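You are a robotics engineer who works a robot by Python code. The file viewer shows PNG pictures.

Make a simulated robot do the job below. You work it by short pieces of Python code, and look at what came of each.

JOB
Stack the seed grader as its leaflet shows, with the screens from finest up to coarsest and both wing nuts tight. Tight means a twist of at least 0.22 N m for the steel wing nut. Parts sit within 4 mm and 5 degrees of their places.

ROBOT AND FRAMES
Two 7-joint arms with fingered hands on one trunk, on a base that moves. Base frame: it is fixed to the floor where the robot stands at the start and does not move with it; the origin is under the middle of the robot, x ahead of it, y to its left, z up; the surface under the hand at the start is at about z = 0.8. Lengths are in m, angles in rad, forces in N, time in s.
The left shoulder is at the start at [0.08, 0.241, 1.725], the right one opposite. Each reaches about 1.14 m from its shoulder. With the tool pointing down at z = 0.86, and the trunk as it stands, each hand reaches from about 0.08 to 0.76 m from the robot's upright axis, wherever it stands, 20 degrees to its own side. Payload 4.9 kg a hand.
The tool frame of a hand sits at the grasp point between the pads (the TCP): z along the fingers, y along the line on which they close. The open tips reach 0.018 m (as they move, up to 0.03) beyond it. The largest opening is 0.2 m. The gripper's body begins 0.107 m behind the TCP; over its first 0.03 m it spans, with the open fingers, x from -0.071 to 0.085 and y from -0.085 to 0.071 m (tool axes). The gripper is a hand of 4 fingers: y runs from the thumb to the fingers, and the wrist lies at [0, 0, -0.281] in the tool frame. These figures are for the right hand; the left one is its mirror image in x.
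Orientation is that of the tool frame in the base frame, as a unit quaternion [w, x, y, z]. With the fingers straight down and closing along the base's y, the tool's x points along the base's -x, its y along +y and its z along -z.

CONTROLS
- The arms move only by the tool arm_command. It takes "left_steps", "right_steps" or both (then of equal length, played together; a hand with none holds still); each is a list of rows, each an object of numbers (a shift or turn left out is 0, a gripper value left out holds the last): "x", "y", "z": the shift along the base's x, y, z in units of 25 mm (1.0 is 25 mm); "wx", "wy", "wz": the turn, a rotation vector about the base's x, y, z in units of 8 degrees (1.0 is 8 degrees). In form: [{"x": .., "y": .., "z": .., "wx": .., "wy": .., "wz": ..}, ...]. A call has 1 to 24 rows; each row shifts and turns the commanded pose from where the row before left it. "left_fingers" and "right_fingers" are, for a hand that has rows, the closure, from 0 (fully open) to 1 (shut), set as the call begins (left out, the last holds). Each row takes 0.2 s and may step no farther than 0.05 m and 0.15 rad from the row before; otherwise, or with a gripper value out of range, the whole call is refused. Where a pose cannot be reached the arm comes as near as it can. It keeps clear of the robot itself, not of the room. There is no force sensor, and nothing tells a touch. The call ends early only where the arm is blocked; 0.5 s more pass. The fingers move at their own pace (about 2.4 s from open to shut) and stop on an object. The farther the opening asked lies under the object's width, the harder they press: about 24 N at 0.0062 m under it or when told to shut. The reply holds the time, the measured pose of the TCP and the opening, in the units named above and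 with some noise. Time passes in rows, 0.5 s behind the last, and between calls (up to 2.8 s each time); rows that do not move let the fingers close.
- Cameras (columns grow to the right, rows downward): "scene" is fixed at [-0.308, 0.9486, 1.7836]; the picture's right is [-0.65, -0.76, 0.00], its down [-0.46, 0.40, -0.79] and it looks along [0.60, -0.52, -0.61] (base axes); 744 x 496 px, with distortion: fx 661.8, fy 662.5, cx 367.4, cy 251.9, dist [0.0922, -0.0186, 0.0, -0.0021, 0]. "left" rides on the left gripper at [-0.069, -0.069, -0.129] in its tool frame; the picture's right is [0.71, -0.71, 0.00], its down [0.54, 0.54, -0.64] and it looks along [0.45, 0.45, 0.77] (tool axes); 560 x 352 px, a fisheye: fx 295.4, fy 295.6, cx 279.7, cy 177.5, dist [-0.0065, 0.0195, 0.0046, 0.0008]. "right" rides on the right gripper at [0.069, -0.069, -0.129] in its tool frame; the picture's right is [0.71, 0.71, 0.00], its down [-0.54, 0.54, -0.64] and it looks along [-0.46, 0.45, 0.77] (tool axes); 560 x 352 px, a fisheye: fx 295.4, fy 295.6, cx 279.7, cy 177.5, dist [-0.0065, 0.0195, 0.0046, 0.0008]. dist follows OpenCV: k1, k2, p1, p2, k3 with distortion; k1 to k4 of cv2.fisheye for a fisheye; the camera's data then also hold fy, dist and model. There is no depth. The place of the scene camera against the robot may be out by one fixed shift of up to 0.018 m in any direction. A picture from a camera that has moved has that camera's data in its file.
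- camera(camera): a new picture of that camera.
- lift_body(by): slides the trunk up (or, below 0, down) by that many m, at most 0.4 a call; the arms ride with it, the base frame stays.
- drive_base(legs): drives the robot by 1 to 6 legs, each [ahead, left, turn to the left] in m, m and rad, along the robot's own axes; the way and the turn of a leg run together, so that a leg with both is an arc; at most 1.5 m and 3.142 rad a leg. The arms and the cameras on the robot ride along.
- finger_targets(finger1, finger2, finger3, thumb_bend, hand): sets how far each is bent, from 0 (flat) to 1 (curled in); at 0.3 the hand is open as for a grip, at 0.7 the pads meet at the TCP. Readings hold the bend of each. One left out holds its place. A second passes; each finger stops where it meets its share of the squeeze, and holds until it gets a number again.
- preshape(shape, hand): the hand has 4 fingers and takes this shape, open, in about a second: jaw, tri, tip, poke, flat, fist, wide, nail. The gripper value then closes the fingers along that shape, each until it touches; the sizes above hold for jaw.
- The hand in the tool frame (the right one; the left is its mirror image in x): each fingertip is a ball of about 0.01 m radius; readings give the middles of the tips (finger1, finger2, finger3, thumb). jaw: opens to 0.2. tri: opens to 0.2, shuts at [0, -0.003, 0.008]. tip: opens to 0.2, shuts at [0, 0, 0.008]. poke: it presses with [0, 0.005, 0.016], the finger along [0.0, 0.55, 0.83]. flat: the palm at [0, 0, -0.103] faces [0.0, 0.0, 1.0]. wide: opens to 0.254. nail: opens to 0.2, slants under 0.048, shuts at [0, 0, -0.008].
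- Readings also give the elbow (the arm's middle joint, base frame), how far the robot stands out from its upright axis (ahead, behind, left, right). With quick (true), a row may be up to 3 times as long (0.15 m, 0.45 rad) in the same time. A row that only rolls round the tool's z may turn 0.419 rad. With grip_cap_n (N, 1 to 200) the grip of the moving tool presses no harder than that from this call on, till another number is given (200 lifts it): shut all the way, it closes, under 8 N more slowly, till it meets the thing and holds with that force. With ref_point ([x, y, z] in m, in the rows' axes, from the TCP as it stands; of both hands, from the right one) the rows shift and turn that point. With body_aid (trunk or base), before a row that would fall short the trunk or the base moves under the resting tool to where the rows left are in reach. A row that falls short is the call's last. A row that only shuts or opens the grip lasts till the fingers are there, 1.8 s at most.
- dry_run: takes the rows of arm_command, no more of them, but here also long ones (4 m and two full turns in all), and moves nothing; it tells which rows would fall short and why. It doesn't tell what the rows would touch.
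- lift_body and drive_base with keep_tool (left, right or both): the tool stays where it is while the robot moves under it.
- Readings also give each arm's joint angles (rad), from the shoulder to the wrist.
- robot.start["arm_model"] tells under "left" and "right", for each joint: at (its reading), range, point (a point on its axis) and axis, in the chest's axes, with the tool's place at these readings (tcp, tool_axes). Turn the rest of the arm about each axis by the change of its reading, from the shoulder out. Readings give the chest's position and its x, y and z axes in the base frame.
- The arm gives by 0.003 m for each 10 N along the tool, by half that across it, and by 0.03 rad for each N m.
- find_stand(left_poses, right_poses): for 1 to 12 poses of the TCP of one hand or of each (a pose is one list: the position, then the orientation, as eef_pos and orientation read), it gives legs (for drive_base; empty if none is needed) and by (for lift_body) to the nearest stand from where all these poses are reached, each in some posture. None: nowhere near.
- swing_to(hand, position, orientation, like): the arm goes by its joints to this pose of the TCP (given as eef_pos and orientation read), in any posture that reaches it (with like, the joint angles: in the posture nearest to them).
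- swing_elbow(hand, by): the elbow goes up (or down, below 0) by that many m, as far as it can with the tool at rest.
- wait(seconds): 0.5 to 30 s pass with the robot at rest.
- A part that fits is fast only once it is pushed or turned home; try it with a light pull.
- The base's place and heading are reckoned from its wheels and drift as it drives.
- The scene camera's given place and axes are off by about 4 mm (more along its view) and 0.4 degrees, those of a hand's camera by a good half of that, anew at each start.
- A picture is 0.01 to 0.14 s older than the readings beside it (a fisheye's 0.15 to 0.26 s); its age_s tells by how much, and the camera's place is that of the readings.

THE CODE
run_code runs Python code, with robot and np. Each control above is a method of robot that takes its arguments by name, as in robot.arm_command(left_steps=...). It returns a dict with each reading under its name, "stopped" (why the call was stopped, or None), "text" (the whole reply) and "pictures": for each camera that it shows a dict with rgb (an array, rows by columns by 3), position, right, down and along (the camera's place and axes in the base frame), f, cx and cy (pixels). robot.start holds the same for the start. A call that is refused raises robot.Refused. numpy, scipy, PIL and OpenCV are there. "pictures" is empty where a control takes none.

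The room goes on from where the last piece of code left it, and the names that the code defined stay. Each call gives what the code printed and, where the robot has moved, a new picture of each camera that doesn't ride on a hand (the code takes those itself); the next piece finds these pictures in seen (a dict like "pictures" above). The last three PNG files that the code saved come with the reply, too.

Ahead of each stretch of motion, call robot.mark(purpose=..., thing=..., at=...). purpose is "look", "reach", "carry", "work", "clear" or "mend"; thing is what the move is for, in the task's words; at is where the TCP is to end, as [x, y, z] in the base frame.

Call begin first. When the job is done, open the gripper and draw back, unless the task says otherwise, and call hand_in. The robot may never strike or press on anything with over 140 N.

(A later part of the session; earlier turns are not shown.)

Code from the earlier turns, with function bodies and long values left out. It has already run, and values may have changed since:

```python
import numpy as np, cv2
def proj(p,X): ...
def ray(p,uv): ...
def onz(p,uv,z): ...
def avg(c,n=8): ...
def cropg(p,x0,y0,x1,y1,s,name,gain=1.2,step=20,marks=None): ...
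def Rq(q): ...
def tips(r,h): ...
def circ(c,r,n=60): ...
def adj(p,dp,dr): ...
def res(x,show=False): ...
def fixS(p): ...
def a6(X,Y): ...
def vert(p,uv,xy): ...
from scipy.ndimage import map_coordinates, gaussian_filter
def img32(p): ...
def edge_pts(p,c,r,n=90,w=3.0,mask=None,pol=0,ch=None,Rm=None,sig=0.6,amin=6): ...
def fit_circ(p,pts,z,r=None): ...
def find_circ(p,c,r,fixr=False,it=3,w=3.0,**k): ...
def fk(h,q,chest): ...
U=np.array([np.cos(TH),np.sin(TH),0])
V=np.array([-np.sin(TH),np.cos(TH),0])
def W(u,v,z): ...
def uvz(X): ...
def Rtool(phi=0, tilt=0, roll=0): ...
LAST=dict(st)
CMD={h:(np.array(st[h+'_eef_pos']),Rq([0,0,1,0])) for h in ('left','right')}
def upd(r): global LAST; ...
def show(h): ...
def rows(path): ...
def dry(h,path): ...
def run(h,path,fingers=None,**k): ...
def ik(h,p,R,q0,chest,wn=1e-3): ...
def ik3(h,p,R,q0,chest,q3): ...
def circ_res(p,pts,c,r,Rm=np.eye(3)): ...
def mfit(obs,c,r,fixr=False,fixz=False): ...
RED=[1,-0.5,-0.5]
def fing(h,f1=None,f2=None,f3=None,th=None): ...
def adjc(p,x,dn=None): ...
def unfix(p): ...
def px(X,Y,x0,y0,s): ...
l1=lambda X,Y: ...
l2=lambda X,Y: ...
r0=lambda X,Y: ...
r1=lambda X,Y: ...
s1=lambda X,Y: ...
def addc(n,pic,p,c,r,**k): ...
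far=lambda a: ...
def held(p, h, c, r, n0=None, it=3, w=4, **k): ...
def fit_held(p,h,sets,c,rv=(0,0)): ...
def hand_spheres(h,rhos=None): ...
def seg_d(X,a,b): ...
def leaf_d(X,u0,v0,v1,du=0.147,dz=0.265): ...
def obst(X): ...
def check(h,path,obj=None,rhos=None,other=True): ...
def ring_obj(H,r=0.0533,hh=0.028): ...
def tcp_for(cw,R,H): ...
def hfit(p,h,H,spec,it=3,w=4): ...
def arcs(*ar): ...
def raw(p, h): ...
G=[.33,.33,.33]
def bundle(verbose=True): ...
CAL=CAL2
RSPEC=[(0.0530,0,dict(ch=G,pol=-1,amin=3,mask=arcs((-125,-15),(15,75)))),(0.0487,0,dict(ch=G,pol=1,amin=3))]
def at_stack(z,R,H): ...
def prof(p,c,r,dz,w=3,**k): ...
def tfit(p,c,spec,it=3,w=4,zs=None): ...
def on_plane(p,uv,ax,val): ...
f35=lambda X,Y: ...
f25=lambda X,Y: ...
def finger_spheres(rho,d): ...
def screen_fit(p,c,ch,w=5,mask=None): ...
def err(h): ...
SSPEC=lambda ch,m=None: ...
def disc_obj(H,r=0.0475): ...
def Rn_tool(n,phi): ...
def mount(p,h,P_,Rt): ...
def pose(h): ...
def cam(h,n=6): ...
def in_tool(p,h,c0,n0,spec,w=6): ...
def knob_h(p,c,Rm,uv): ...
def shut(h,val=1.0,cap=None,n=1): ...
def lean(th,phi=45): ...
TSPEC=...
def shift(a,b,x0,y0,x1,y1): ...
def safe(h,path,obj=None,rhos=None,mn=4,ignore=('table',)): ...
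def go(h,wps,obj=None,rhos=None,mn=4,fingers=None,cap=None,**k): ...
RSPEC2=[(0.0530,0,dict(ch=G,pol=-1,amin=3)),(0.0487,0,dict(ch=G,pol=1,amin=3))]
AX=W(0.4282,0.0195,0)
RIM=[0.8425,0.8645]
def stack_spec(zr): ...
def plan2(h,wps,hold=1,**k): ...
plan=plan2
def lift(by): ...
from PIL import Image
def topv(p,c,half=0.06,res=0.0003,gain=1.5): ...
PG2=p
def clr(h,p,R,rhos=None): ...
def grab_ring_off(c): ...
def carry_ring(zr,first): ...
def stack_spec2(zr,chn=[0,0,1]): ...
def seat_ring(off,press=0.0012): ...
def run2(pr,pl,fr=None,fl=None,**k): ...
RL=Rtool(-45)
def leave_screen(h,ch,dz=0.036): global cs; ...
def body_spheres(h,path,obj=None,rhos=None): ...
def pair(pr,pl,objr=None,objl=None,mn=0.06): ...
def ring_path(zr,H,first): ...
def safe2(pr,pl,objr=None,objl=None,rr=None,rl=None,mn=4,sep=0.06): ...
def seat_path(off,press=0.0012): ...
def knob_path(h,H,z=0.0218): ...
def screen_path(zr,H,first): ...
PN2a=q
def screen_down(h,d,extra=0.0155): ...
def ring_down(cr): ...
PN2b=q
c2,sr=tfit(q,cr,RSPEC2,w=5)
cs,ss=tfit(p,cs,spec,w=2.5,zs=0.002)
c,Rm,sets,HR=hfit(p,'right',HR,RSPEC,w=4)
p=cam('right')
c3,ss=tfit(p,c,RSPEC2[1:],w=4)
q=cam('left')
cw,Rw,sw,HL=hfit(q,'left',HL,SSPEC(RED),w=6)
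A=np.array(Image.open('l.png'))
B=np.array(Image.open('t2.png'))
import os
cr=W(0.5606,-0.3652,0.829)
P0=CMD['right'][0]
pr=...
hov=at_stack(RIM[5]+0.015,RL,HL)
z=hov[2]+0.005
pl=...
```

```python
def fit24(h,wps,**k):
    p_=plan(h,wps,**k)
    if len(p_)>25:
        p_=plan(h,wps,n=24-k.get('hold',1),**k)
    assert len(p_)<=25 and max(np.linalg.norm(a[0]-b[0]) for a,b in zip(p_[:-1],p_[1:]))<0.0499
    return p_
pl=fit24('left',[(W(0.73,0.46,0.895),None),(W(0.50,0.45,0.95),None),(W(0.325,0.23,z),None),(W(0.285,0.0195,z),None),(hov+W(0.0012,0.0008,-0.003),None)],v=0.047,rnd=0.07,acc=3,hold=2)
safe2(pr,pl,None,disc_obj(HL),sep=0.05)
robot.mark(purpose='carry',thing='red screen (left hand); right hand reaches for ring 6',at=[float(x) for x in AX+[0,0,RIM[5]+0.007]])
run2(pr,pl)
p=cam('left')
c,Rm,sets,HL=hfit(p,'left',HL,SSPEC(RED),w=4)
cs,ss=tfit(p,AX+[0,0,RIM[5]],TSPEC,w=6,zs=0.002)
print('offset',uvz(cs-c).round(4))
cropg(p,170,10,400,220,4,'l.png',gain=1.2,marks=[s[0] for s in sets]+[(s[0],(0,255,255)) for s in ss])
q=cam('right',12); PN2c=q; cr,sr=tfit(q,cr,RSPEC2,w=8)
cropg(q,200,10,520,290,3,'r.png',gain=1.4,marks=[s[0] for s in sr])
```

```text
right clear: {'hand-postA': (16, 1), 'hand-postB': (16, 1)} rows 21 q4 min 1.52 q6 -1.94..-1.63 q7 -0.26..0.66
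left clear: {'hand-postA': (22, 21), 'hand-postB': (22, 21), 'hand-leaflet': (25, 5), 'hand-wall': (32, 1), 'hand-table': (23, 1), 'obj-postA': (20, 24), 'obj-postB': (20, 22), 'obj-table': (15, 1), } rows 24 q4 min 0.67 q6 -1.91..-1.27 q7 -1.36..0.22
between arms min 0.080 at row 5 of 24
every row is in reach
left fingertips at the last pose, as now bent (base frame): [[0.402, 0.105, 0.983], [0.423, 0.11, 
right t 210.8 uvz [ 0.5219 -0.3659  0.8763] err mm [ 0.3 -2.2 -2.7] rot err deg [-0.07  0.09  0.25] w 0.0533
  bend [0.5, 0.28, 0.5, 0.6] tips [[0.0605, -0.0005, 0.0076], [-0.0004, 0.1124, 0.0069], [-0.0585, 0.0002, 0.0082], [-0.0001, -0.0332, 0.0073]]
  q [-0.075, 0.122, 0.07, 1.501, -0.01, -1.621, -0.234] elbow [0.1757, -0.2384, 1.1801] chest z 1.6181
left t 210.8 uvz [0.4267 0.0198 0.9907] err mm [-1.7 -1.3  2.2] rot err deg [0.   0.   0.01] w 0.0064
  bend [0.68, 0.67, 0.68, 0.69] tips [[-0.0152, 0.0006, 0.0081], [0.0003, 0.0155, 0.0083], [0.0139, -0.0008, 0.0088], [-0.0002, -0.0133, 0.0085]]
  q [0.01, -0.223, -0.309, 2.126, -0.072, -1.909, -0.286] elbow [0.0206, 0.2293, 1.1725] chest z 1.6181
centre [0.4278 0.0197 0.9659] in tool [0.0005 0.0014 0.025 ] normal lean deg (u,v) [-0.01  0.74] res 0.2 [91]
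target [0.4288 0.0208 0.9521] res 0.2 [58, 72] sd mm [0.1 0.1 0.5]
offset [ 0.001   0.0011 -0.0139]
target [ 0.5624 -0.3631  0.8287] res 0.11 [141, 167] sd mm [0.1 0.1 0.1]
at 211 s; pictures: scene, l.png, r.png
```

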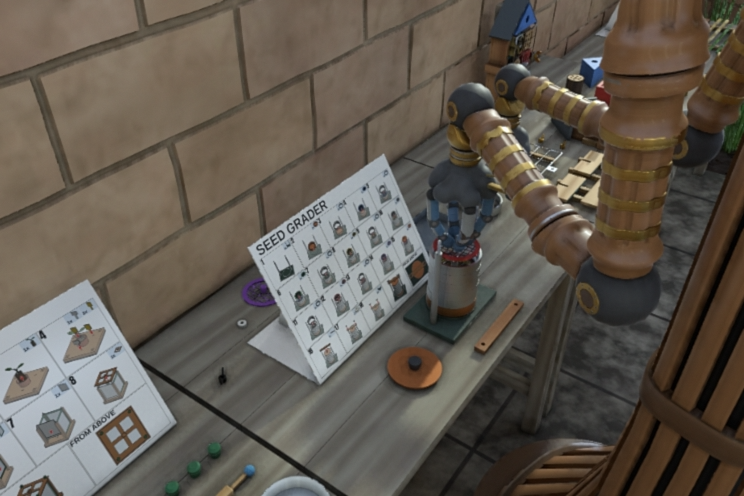

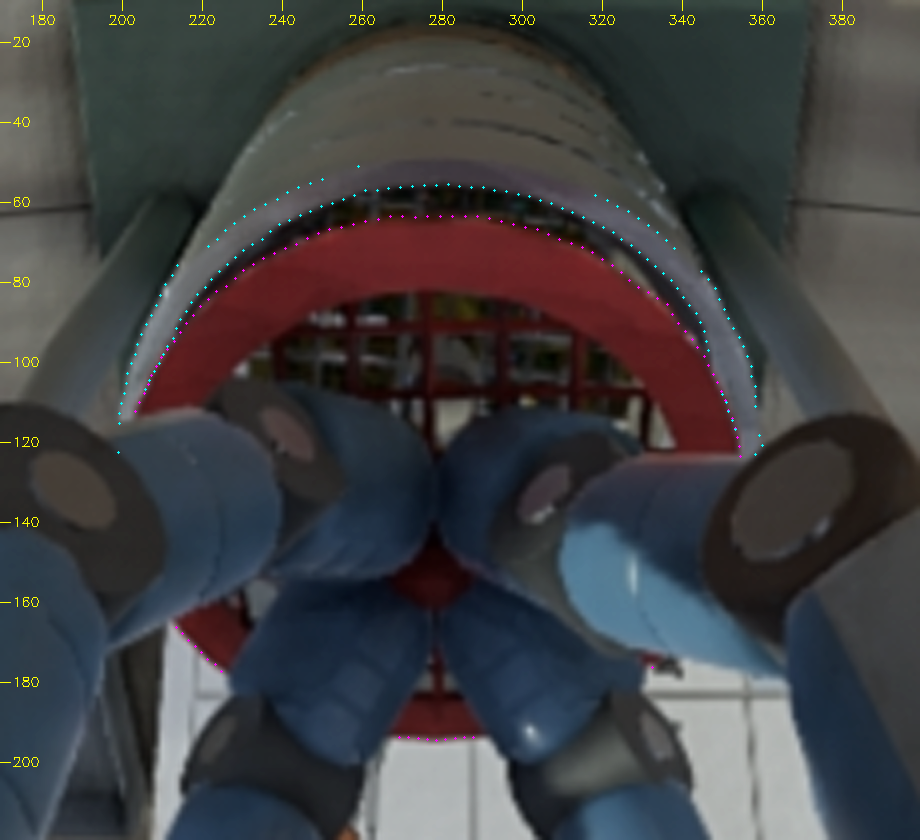

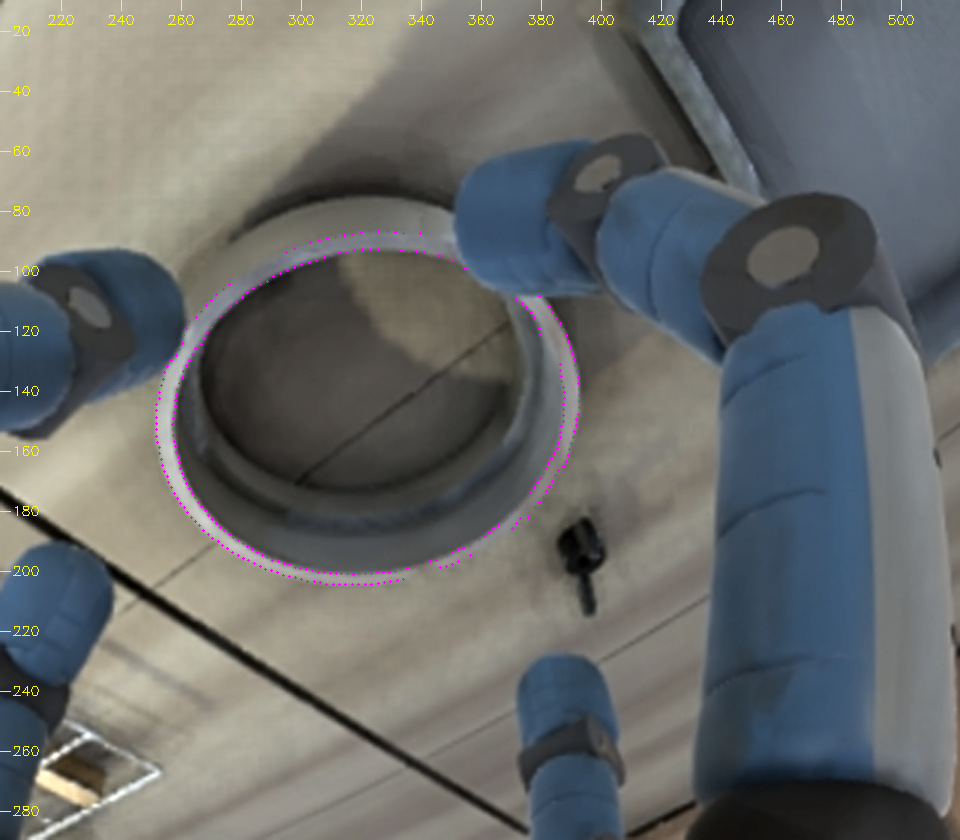

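```python
pl=screen_down('left',cs-c+W(-0.0003,0,0)); pr=ring_down(cr+W(-0.0008,-0.0005,0.0003))
safe2(pr,pl,mn=2)
run2(pr,pl)
p=cam('left')
cs,ss=tfit(p,cs,TSPEC[:1],w=4,zs=0.001)
print('screen rel rim',uvz(pose('left')[0]+pose('left')[1]@HL[0]-cs).round(4))
cropg(p,170,10,400,220,4,'l.png',gain=1.2,marks=[(s[0],(0,255,255)) for s in ss])
q=cam('right'); c2,sr=tfit(q,cr,RSPEC2,w=5)
print('tip radii',np.linalg.norm((tips(LAST,'right')-c2)[:,:2],axis=1).round(4),'TCP-rim',uvz(pose('right')[0]-c2).round(4))
cropg(q,200,10,520,290,3,'r.png',gain=1.4,marks=[s[0] for s in sr])
```

```text
right clear: {'hand-table': (8, 8)} rows 8 q4 min 1.37 q6 -1.63..-1.50 q7 -0.23..-0.22
left clear: {'hand-postA': (29, 7), 'hand-postB': (33, 7)} rows 7 q4 min 2.06 q6 -1.91..-1.84 q7 -0.30..-0.29
between arms min 0.232 at row 0 of 8
every row is in reach
left fingertips at the last pose, as now bent (base frame): [[0.403, 0.107, 0.953], [0.423, 0.111,
right t 212.5 uvz [ 0.5224 -0.3635  0.8257] err mm [ 0.6 -1.6 -1.8] rot err deg [-0.14  0.18  0.25] w 0.0533
  bend [0.5, 0.28, 0.5, 0.6] tips [[0.0605, -0.0005, 0.0076], [-0.0004, 0.1124, 0.0069], [-0.0585, 0.0002, 0.0082], [-0.0001, -0.0332, 0.0073]]
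  q [-0.075, 0.138, 0.066, 1.358, -0.01, -1.496, -0.229] elbow [0.1841, -0.2371, 1.1815] chest z 1.6181
left t 212.5 uvz [0.4256 0.0213 0.9611] err mm [-3.5 -1.   1.9] rot err deg [0.   0.   0.01] w 0.0064
  bend [0.68, 0.67, 0.68, 0.69] tips [[-0.0152, 0.0006, 0.0081], [0.0008, 0.015, 0.0107], [0.0139, -0.0008, 0.0088], [-0.0002, -0.0133, 0.0085]]
  q [0.012, -0.239, -0.298, 2.066, -0.072, -1.834, -0.293] elbow [0.0135, 0.2295, 1.1756] chest z 1.6181
target [0.4269 0.0196 0.9519] res 0.11 [66] sd mm [0.1 0.1 0.5]
screen rel rim [ 0.0001  0.001  -0.0149]
target [ 0.5616 -0.3654  0.8262] res 0.11 [123, 161] sd mm [0.1 0.1 0.1]
tip radii [0.0742 0.0732 0.0686 0.0725] TCP-rim [-0.0388  0.0017 -0.0002]
at 213 s; pictures: scene, l.png, r.png
```

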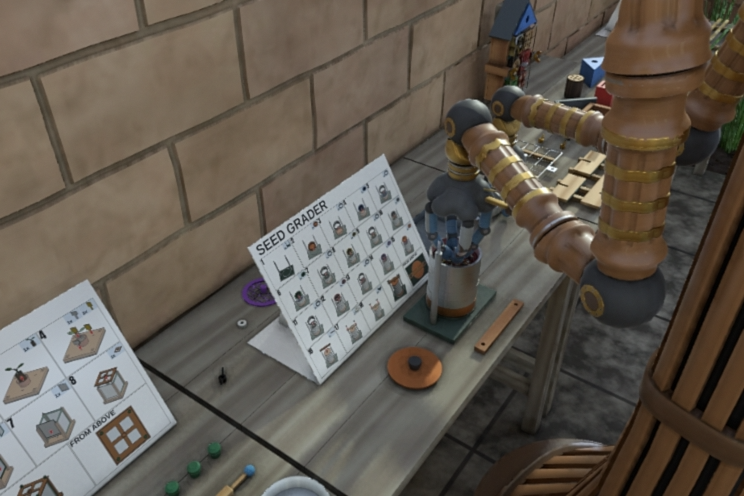

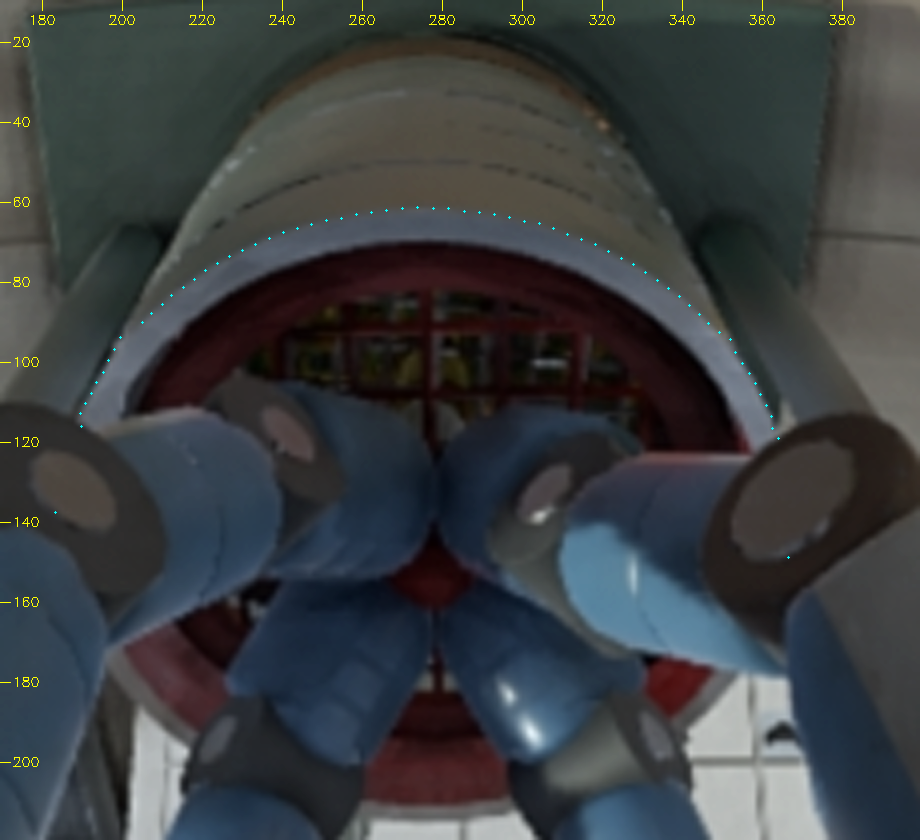

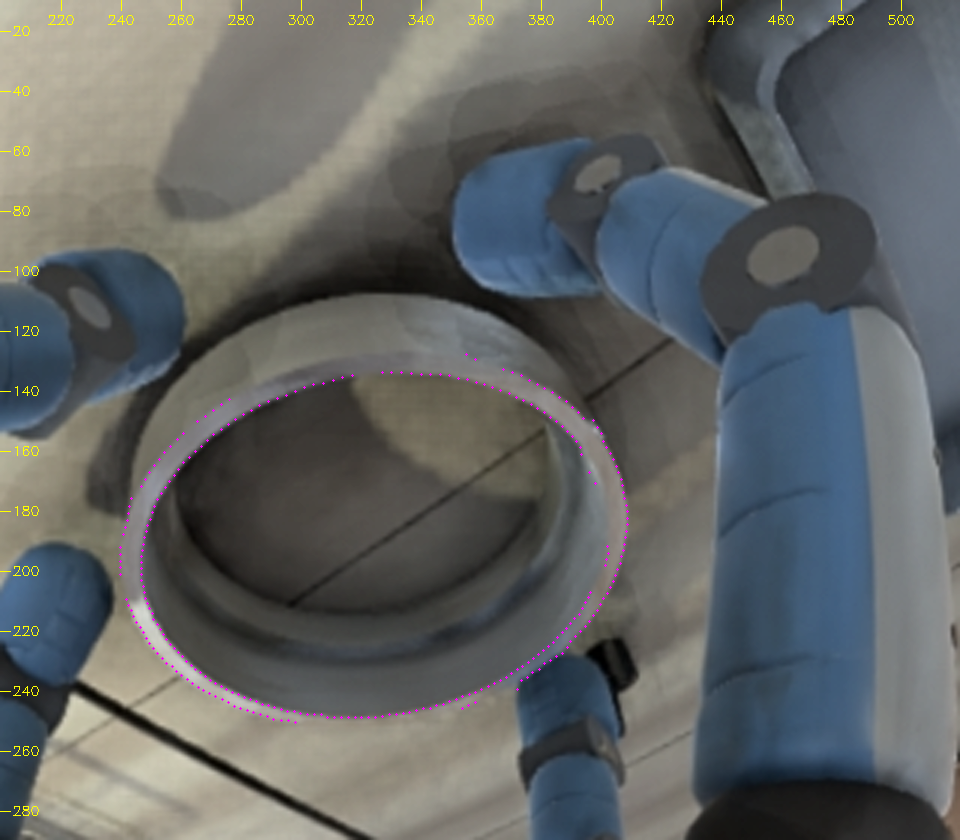

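```python
robot.mark(purpose='reach',thing='ring 6',at=[float(x) for x in CMD['right'][0]])
fing('right',0.552,0.357,0.552,0.655)
p=leave_screen('left',RED,dz=0.034)
q=cam('right'); show('right'); P_,Rt=pose('right')
c4,Rm4,sets4,HR=hfit(q,'right',(np.array([0,0.0392,-0.002]),Rt.T),RSPEC,w=4)
cropg(q,200,60,440,290,3,'r.png',gain=1.4,marks=[s[0] for s in sets4])
cropg(PG2,320,0,560,240,4,'t.png',gain=1.0)
```

```text
bend [0.55, 0.33, 0.56, 0.65] tips [[0.0476, 0.0003, 0.0072], [-0.0005, 0.1011, 0.0072], [-0.0442, -0.0012, 0.0083], [0.0011, -0.0226, 0.0076]] w 0.0374 fingers
clear: {'hand-postA': (29, 1), 'hand-postB': (32, 1)} rows 7 q4 min 2.06 q6 -1.92..-1.84 q7 -0.30..-0.29
left t 216.6 uvz [0.4288 0.0209 0.9959] err mm [-0.3 -1.4  2.7] rot err deg [0.   0.   0.01] w 0.0294
  bend [0.64, 0.64, 0.64, 0.64] tips [[-0.025, -0.0004, 0.0095], [-0.0005, 0.0254, 0.0075], [0.0241, 0.0008, 0.0092], [-0.0005, -0.0247, 0.0073]]
  q [0.009, -0.216, -0.307, 2.133, -0.07, -1.922, -0.284] elbow [0.0225, 0.2297, 1.1736] chest z 1.6181
target [0.4283 0.0195 0.9544] res 0.11 [71, 72] sd mm [0.1 0.1 0.5]
right t 216.6 uvz [ 0.5224 -0.3635  0.8275] err mm [ 0.6 -1.7  0. ] rot err deg [-0.09  0.12  0.25] w 0.0379
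  bend [0.55, 0.35, 0.54, 0.65] tips [[0.0475, -0.0007, 0.0089], [-0.0014, 0.097, 0.0082], [-0.0503, 0.0008, 0.0089], [-0.0001, -0.0238, 0.0089]]
  q [-0.075, 0.136, 0.066, 1.36, -0.01, -1.496, -0.229] elbow [0.1841, -0.2371, 1.1815] chest z 1.6181
centre [ 0.5596 -0.3622  0.8302] in tool [ 0.0012  0.0372 -0.0028] normal lean deg (u,v) [-0.26  0.09] res 0.1 [62, 160]
at 217 s; pictures: scene, l.png, r.png, t.png
```

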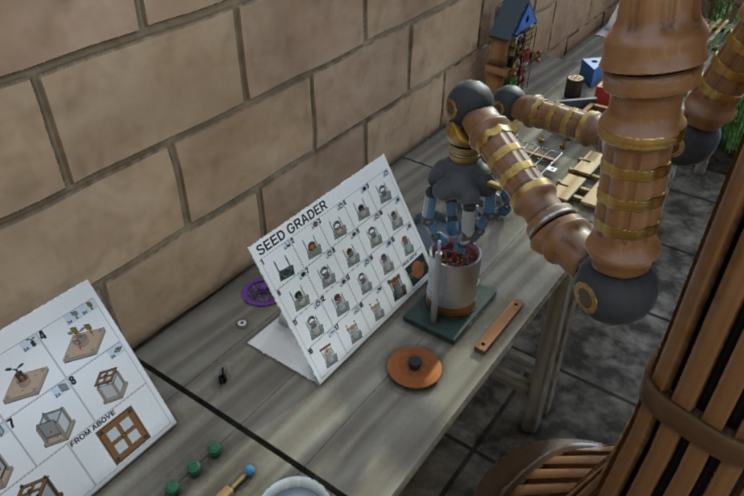

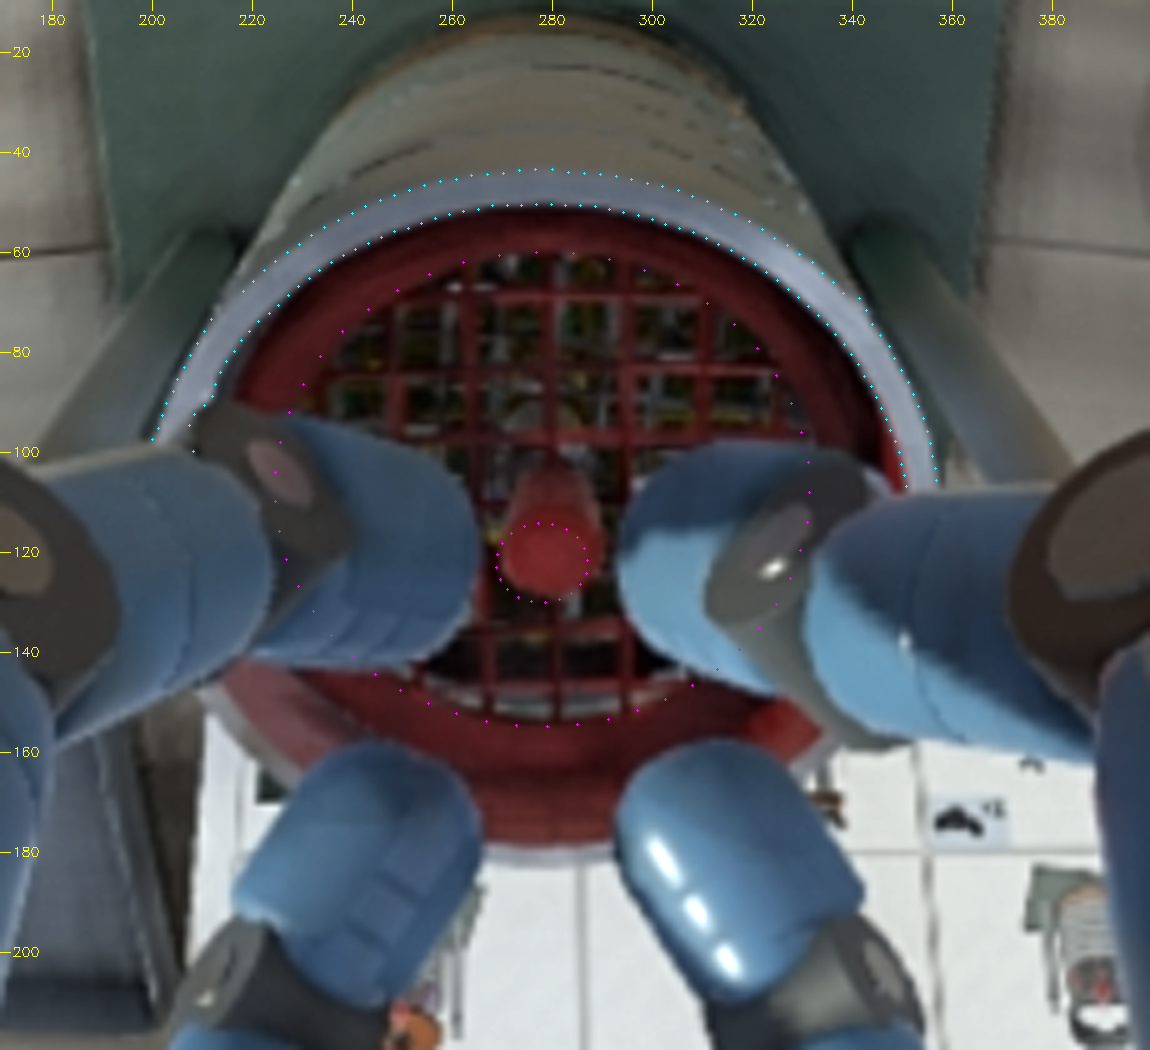

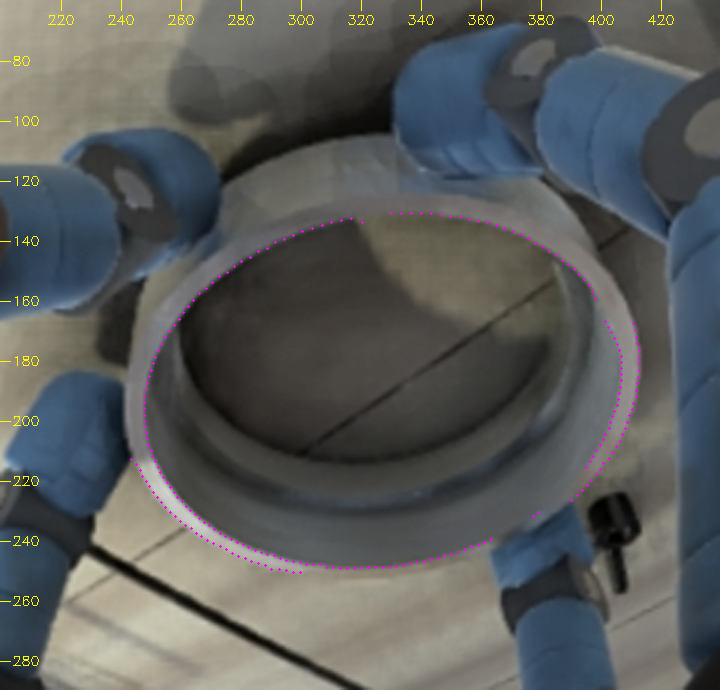

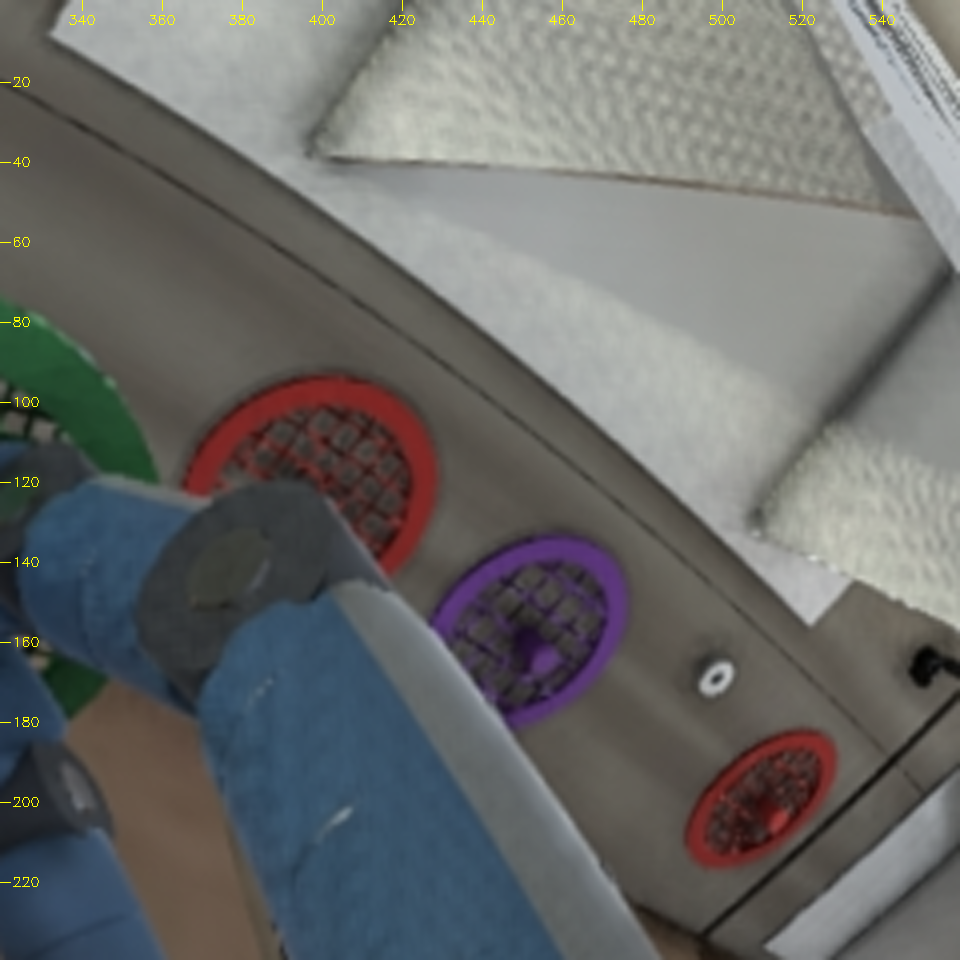

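```python
g1=uvz(onz(PG2,np.array([[397.,39.]]),0.802)); g2=uvz(onz(PG2,np.array([[508.,130.]]),0.802)); print(g1,g2)
def on_v(p,uv,v):
    d=ray(p,np.array([uv],float))[0]; t=(v-p['position']@V)/(d@V); return uvz(p['position']+t*d)
print(on_v(PG2,(549,53),g1[1]),on_v(PG2,(559,157),g2[1]))
c_pu=screen_fit(PG2,W(0.787,0.226,0.8025),[0.2,-1,0.8],w=4)
_obst0=obst
def obst(X):
    o=_obst0(X)
    o['prop']=np.min([seg_d(X,[0.705,g[1],0.80],[0.655,g[1],1.04]) for g in (g1,g2)],0)-0.003
    return o
RP=Rtool(-100)
pr=ring_path(RIM[5],HR,[(0.42,-0.30,0.95)]); pr=[pr[0]]*(25-len(pr))+pr if len(pr)<25 else pr
z=CMD['left'][0][2]
pl=fit24('left',[(W(0.288,0.0205,z),None),(W(0.325,0.24,0.99),None),(W(0.50,0.455,0.96),Rtool(-52)),(W(0.755,0.455,0.91),Rtool(-75))],v=0.047,rnd=0.07,acc=3,hold=1)
print(len(pr),len(pl))
safe2(pr,pl,ring_obj(HR,hh=0.03))
pl2=plan('left',[(W(0.786,0.36,0.89),Rtool(-92)),(c_pu+W(0.001,0.002,0.05),RP),(c_pu+W(0.001,0.002,0.019),RP)],v=0.035,start=pl[-1])
check('left',pl+pl2[1:])
```

```text
[0.69799819 0.02363696 0.802     ] [0.69339543 0.27767797 0.802     ]
[0.64103967 0.02363696 0.99700226] [0.66709249 0.27767797 0.90515099]
screen [0.7906 0.2175 0.806 ] 0.1 107
25 24
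right clear: {'hand-postA': (20, 24), 'hand-postB': (20, 24), 'hand-table': (8, 1), 'obj-postA': (13, 22), 'obj-postB': (14, 24), 'obj-table': (-1, 1), } rows 24 q4 min 1.37 q6 -1.94..-1.50 q7 -0.22..0.77
left clear: {'hand-postA': (16, 2), 'hand-postB': (18, 2), 'hand-leaflet': (24, 19)} rows 23 q4 min 1.04 q6 -1.92..-1.54 q7 -1.66..-0.22
between arms min 0.105 at row 18 of 24
every row is in reach
left fingertips at the last pose, as now bent (base frame): [[0.606, 0.604, 0.903], [0.639, 0.594,
clear: {'hand-postA': (16, 2), 'hand-postB': (18, 2), 'hand-leaflet': (24, 19), 'hand-wall': (13, 32), 'hand-table': (6, 34), 'hand-prop': (28, 30), 'arm-leaflet': (29, 34), 'arm-wall': (39, 33)} rows 34 q4 min 0.75 q6 -1.92..-1.30 q7 -1.80..-0.22
at 217 s; pictures: scene
```

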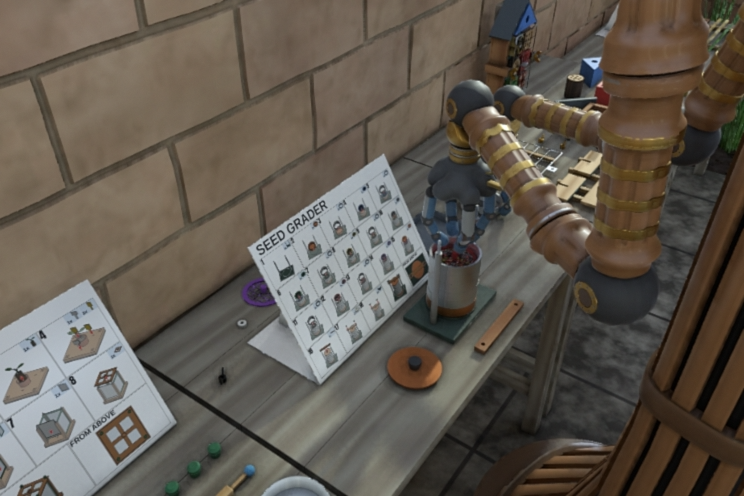

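```python
RP=Rtool(-112)
pl=fit24('left',[(W(0.288,0.0205,z),None),(W(0.325,0.24,0.99),None),(W(0.50,0.455,0.96),Rtool(-55)),(W(0.755,0.455,0.91),Rtool(-82))],v=0.047,rnd=0.07,acc=3,hold=2)
safe2(pr,pl,ring_obj(HR,hh=0.03))
robot.mark(purpose='carry',thing='ring 6 (right hand); left hand reaches for the purple screen',at=[float(x) for x in at_stack(RIM[5]+0.022,Rtool(),HR)])
run2(pr,pl)
p=cam('right')
c,Rm,sets,HR=hfit(p,'right',HR,RSPEC,w=4)
spec=stack_spec2(RIM[5],chn=[-0.5,0.5,1])+[(0.0530,0,dict(ch=G,pol=0,amin=6,mask=arcs((-85,-5))))]
cs,ss=tfit(p,AX+[0,0,RIM[5]],spec,w=4,zs=0.002)
print('offset',uvz(cs-c).round(4))
cropg(p,200,40,440,270,4,'r.png',gain=1.4,marks=[s[0] for s in sets]+[(s[0],(0,255,255)) for s in ss]+[(proj(p,circ(cs,0.006,20)),(255,255,0))])
q=cam('left',12); PL3=q
Image.fromarray((q['rgb']*1.4).clip(0,255).astype(np.uint8)).resize((1120,704),Image.LANCZOS).save('l.png')
```

```text
right clear: {'hand-postA': (20, 24), 'hand-postB': (20, 24), 'hand-table': (8, 1), 'obj-postA': (13, 22), 'obj-postB': (14, 24), 'obj-table': (-1, 1), } rows 24 q4 min 1.37 q6 -1.94..-1.50 q7 -0.22..0.77
left clear: {'hand-postA': (16, 2), 'hand-postB': (18, 2), 'hand-leaflet': (21, 18), 'hand-leaflet2': (39, 24)} rows 24 q4 min 1.04 q6 -1.92..-1.54 q7 -1.78..-0.22
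between arms min 0.104 at row 18 of 24
every row is in reach
left fingertips at the last pose, as now bent (base frame): [[0.604, 0.607, 0.903], [0.637, 0.592,
right t 222.5 uvz [0.392  0.0183 0.9945] err mm [ 0.2 -1.2 -0.7] rot err deg [-0.14  0.18  0.25] w 0.0381
  bend [0.55, 0.35, 0.54, 0.65] tips [[0.0475, -0.0007, 0.0089], [-0.0014, 0.097, 0.0082], [-0.0503, 0.0008, 0.0089], [-0.0001, -0.0238, 0.0089]]
  q [-0.311, 0.031, -0.574, 1.899, 0.017, -1.927, 0.651] elbow [0.1214, -0.2056, 1.1695] chest z 1.6172
left t 222.5 uvz [0.754  0.4525 0.9104] err mm [-1.  -2.5  0.4] rot err deg [-0.11  0.01  0.39] w 0.0294
  bend [0.64, 0.64, 0.64, 0.64] tips [[-0.025, -0.0004, 0.0095], [-0.0005, 0.0254, 0.0075], [0.0241, 0.0008, 0.0092], [-0.0005, -0.0247, 0.0073]]
  q [0.243, 0.553, 0.649, 1.059, -0.321, -1.518, -1.991] elbow [0.3303, 0.3262, 1.2559] chest z 1.6172
centre [0.4287 0.0197 0.9972] in tool [ 0.001   0.0366 -0.0024] normal lean deg (u,v) [-0.39 -0.53] res 0.11 [59, 150]
target [0.428  0.0191 0.9527] res 0.19 [42, 23, 23, 36] sd mm [0.1 0.2 0.2]
offset [-0.0007 -0.0006 -0.0445]
at 223 s; pictures: scene, r.png, l.png
```

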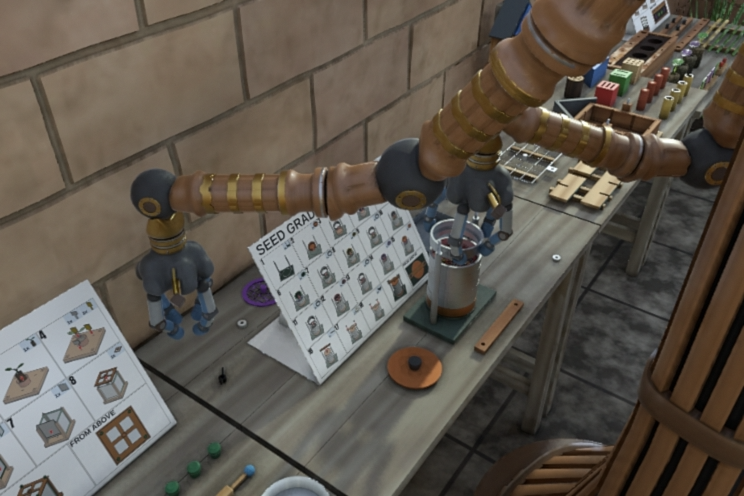

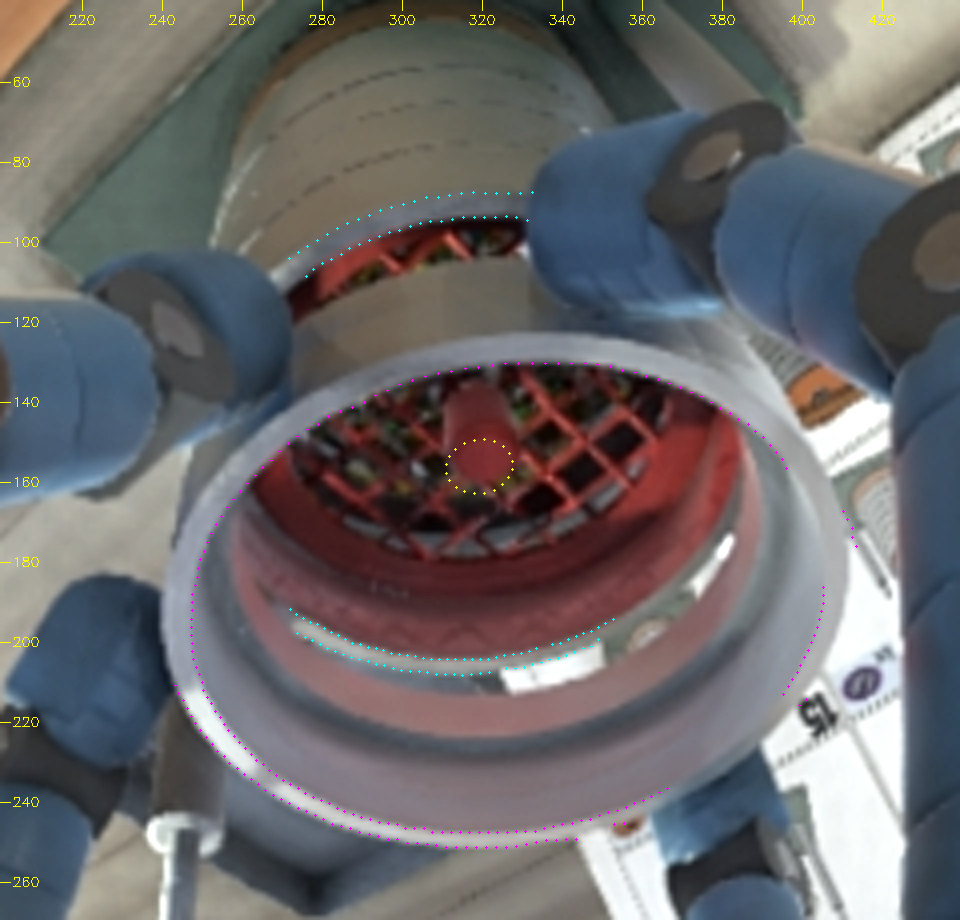

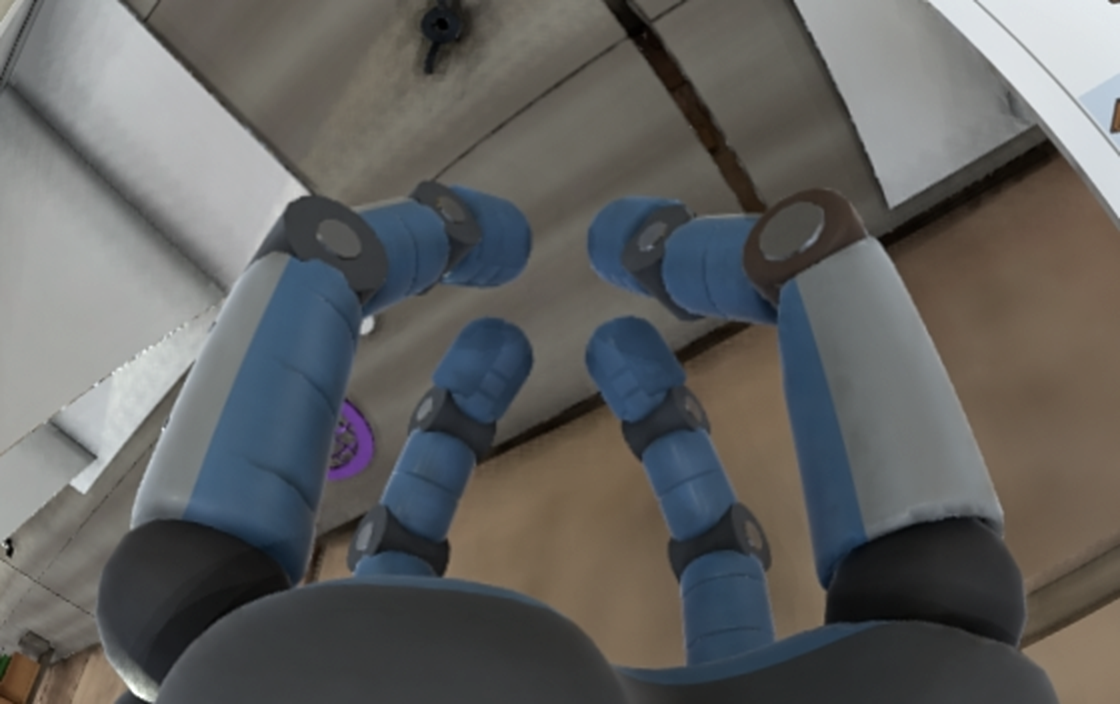

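```python
PST1=p
PUR=[0.2,-1,0.8]
S=adjc(avg('scene',12),CAL['S'])
c_pu2=screen_fit(S,W(0.79,0.226,0.8025),PUR,w=4)
c_pu=W(0.7895,0.2245,0.8025)
pr=seat_path(cs-c,press=0.0012)
pl=plan('left',[(W(0.784,0.36,0.885),Rtool(-100)),(c_pu+W(0.0005,0.002,0.045),RP)],v=0.035,rnd=0.05,acc=3,hold=2)
safe2(pr,pl,sep=0.04)
run2(pr,pl)
p=cam('right')
c,Rm,sets,HR=hfit(p,'right',HR,RSPEC,w=4)
print('rim rel. to lower rim',uvz(c-cs).round(4))
cropg(p,200,40,440,300,4,'r.png',gain=1.4,marks=[s[0] for s in sets])
q=cam('left')
cw,Rw,sw,HL=hfit(q,'left',((c_pu-pose('left')[0])@pose('left')[1],pose('left')[1].T),SSPEC(PUR),w=8)
cropg(q,170,30,390,220,4,'l.png',gain=1.5,marks=[s[0] for s in sw])
```

```text
screen [0.7656 0.2431 0.8303] 0.08 88
right clear: {'hand-postA': (17, 7), 'hand-postB': (17, 7)} rows 7 q4 min 1.86 q6 -1.93..-1.87 q7 0.64..0.65
left clear: {'hand-wall': (18, 11), 'hand-table': (28, 11), 'hand-prop': (27, 7), } rows 11 q4 min 0.88 q6 -1.51..-1.36 q7 -2.15..-2.01
between arms min 0.017 at row 11 of 11
Traceback (most recent call last):
  File "code138", line 8, in <module>
    safe2(pr,pl,sep=0.04)
    ~~~~~^^^^^^^^^^^^^^^^
  File "code119", line 7, in safe2
    pair(pr,pl,objr,objl,sep)
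    ~~~~^^^^^^^^^^^^^^^^^^^^^
  File "code118", line 13, in pair
    print('between arms min %.3f at row %d of %d'%(min(d),int(np.argmin(d)),n-1)); assert min(d)>mn
                                                                                          ^^^^^^^^^
AssertionError
at 223 s; pictures: none, as the robot has not moved
```

```python
safe('right',pr); run('right',pr)
p=cam('right')
c,Rm,sets,HR=hfit(p,'right',HR,RSPEC,w=4)
print('rim rel. to lower rim',uvz(c-cs).round(4))
cropg(p,200,40,440,300,4,'r.png',gain=1.4,marks=[s[0] for s in sets])
```

```text
clear: {'hand-postA': (17, 7), 'hand-postB': (17, 7)} rows 7 q4 min 1.86 q6 -1.93..-1.87 q7 0.64..0.65
right t 224.1 uvz [0.3916 0.0172 0.9733] err mm [ 0.5 -1.8  1.8] rot err deg [-0.14  0.18  0.25] w 0.0381
  bend [0.55, 0.35, 0.54, 0.65] tips [[0.0475, -0.0007, 0.0089], [-0.0011, 0.0954, 0.0082], [-0.0503, 0.0008, 0.0089], [-0.0001, -0.0238, 0.0089]]
  q [-0.307, 0.017, -0.569, 1.857, 0.009, -1.873, 0.639] elbow [0.1135, -0.207, 1.1721] chest z 1.6173
centre [0.4281 0.0181 0.9757] in tool [ 0.001   0.0367 -0.0028] normal lean deg (u,v) [ 0.2  -0.07] res 0.1 [52, 148]
rim rel. to lower rim [ 0.0001 -0.001   0.023 ]
at 224 s; pictures: scene, r.png
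```

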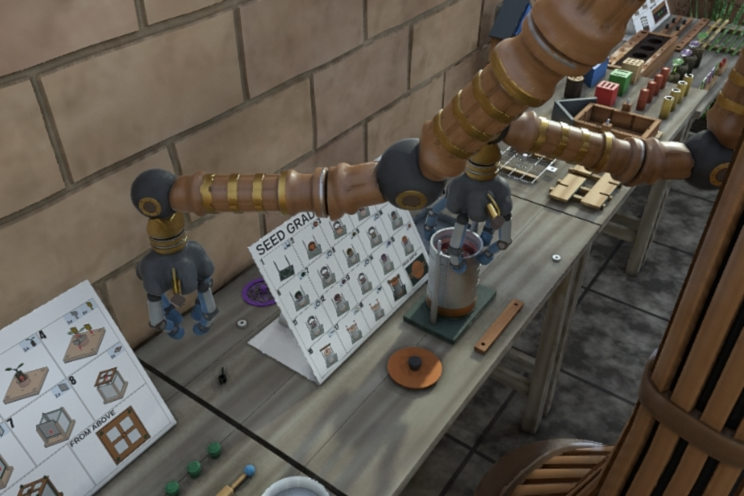

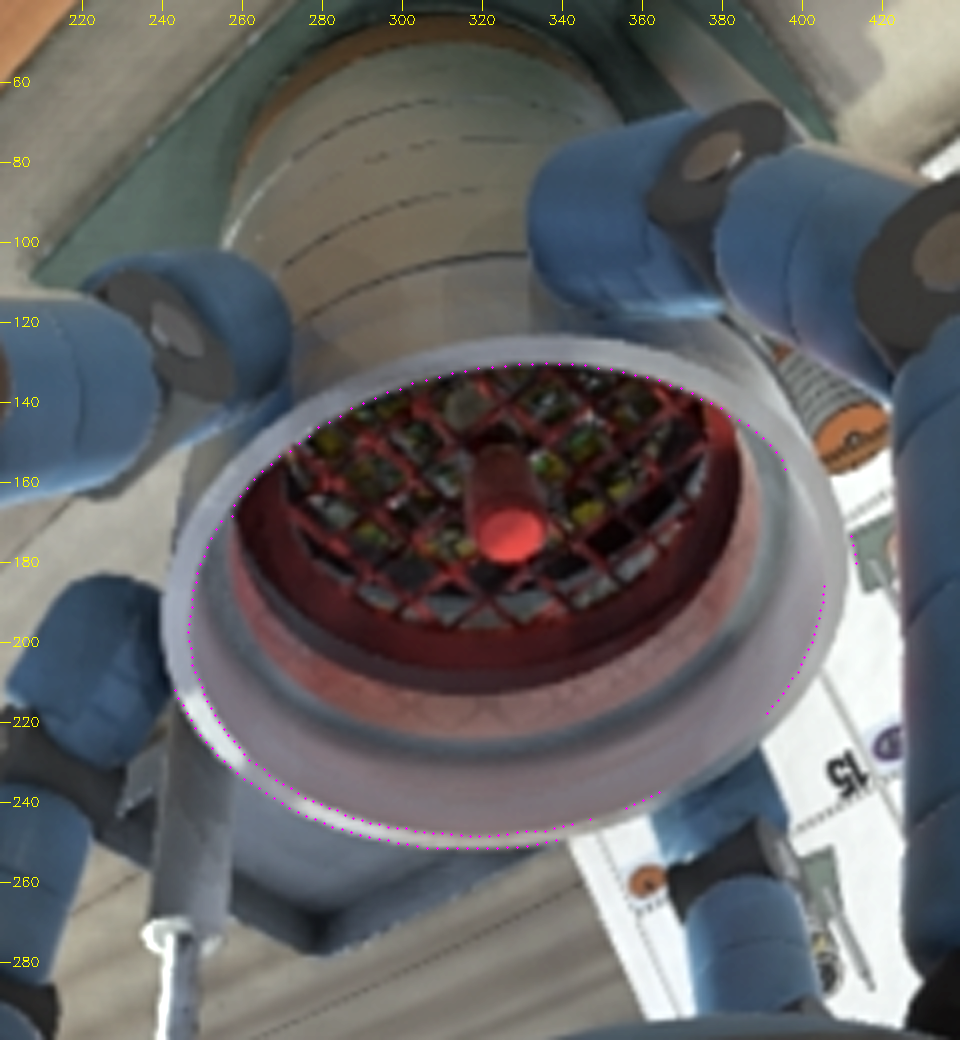

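```python
robot.mark(purpose='clear',thing='ring 6',at=[float(x) for x in W(0.30,-0.26,0.92)])
fing('right',0.505,0.29,0.505,0.61)
p=cam('right',10); PST2=p; c3,ss=tfit(p,c,RSPEC2[1:],w=4)
cropg(p,200,40,440,300,3,'t.png',gain=1.4,marks=[s[0] for s in ss])
RIM.append(0.975)
P0=CMD['right'][0]; z=P0[2]+0.044
pr=plan('right',[(P0+[0,0,0.043],None),(W(0.272,0.0205,z),None),(W(0.262,-0.12,z-0.01),None),(W(0.29,-0.26,0.92),None)],v=0.042,rnd=0.045,acc=3,hold=1)
pl=plan('left',[(W(0.784,0.36,0.885),Rtool(-100)),(c_pu+W(0.0005,0.002,0.045),RP)],v=0.033,rnd=0.05,acc=3,hold=2); pl=[pl[0]]*4+pl
safe2(pr,pl,sep=0.04)
run2(pr,pl)
q=cam('left')
cw,Rw,sw,HL=hfit(q,'left',((c_pu-pose('left')[0])@pose('left')[1],pose('left')[1].T),SSPEC(PUR),w=8)
cropg(q,170,30,390,220,4,'l.png',gain=1.5,marks=[s[0] for s in sw])
PW2=cam('right',12)
Image.fromarray((PW2['rgb']*1.2).clip(0,255).astype(np.uint8)).resize((1120,704),Image.LANCZOS).save('r.png')
```

```text
bend [0.5, 0.3, 0.5, 0.61] tips [[0.0593, 0.0006, 0.0079], [-0.0002, 0.1097, 0.0075], [-0.0598, 0.0008, 0.0076], [0.0006, -0.0331, 0.0082]] w 0.0525 fingers
target [0.4278 0.0177 0.9754] res 0.18 [149] sd mm [0.1 0.1 0.1]
right clear: {'hand-postA': (16, 1), 'hand-postB': (17, 1)} rows 15 q4 min 1.88 q6 -1.99..-1.67 q7 -0.33..0.68
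left clear: {'hand-leaflet2': (39, 1), 'hand-wall': (18, 16), 'hand-table': (28, 16), 'hand-prop': (28, 12), } rows 16 q4 min 0.88 q6 -1.52..-1.36 q7 -2.15..-2.00
between arms min 0.099 at row 0 of 16
every row is in reach
left fingertips at the last pose, as now bent (base frame): [[0.69, 0.405, 0.841], [0.711, 0.377, 
right t 229.5 uvz [ 0.2904 -0.2597  0.9178] err mm [ 0.4  0.3 -2.2] rot err deg [-0.07  0.09  0.25] w 0.0528
  bend [0.5, 0.28, 0.5, 0.61] tips [[0.0596, 0.0002, 0.008], [0.0002, 0.1114, 0.0062], [-0.0598, 0.0008, 0.0076], [0.0004, -0.0322, 0.008]]
  q [-0.216, -0.428, 0.003, 2.115, 0.0, -1.686, -0.026] elbow [-0.0637, -0.2737, 1.1947] chest z 1.6188
left t 229.5 uvz [0.7883 0.2259 0.8497] err mm [-1.7 -0.6  2.2] rot err deg [-0.    0.36 -0.23] w 0.0294
  bend [0.64, 0.64, 0.64, 0.64] tips [[-0.025, -0.0004, 0.0095], [-0.0005, 0.0254, 0.0075], [0.0241, 0.0008, 0.0092], [-0.0005, -0.0247, 0.0073]]
  q [0.002, 0.541, 0.503, 0.881, -0.257, -1.375, -2.114] elbow [0.342, 0.2618, 1.2534] chest z 1.6188
centre [0.7914 0.2224 0.8013] in tool [0.0043 0.0024 0.0484] normal lean deg (u,v) [-0.27  0.33] res 0.1 [92]
at 230 s; pictures: scene, t.png, l.png, r.png
```

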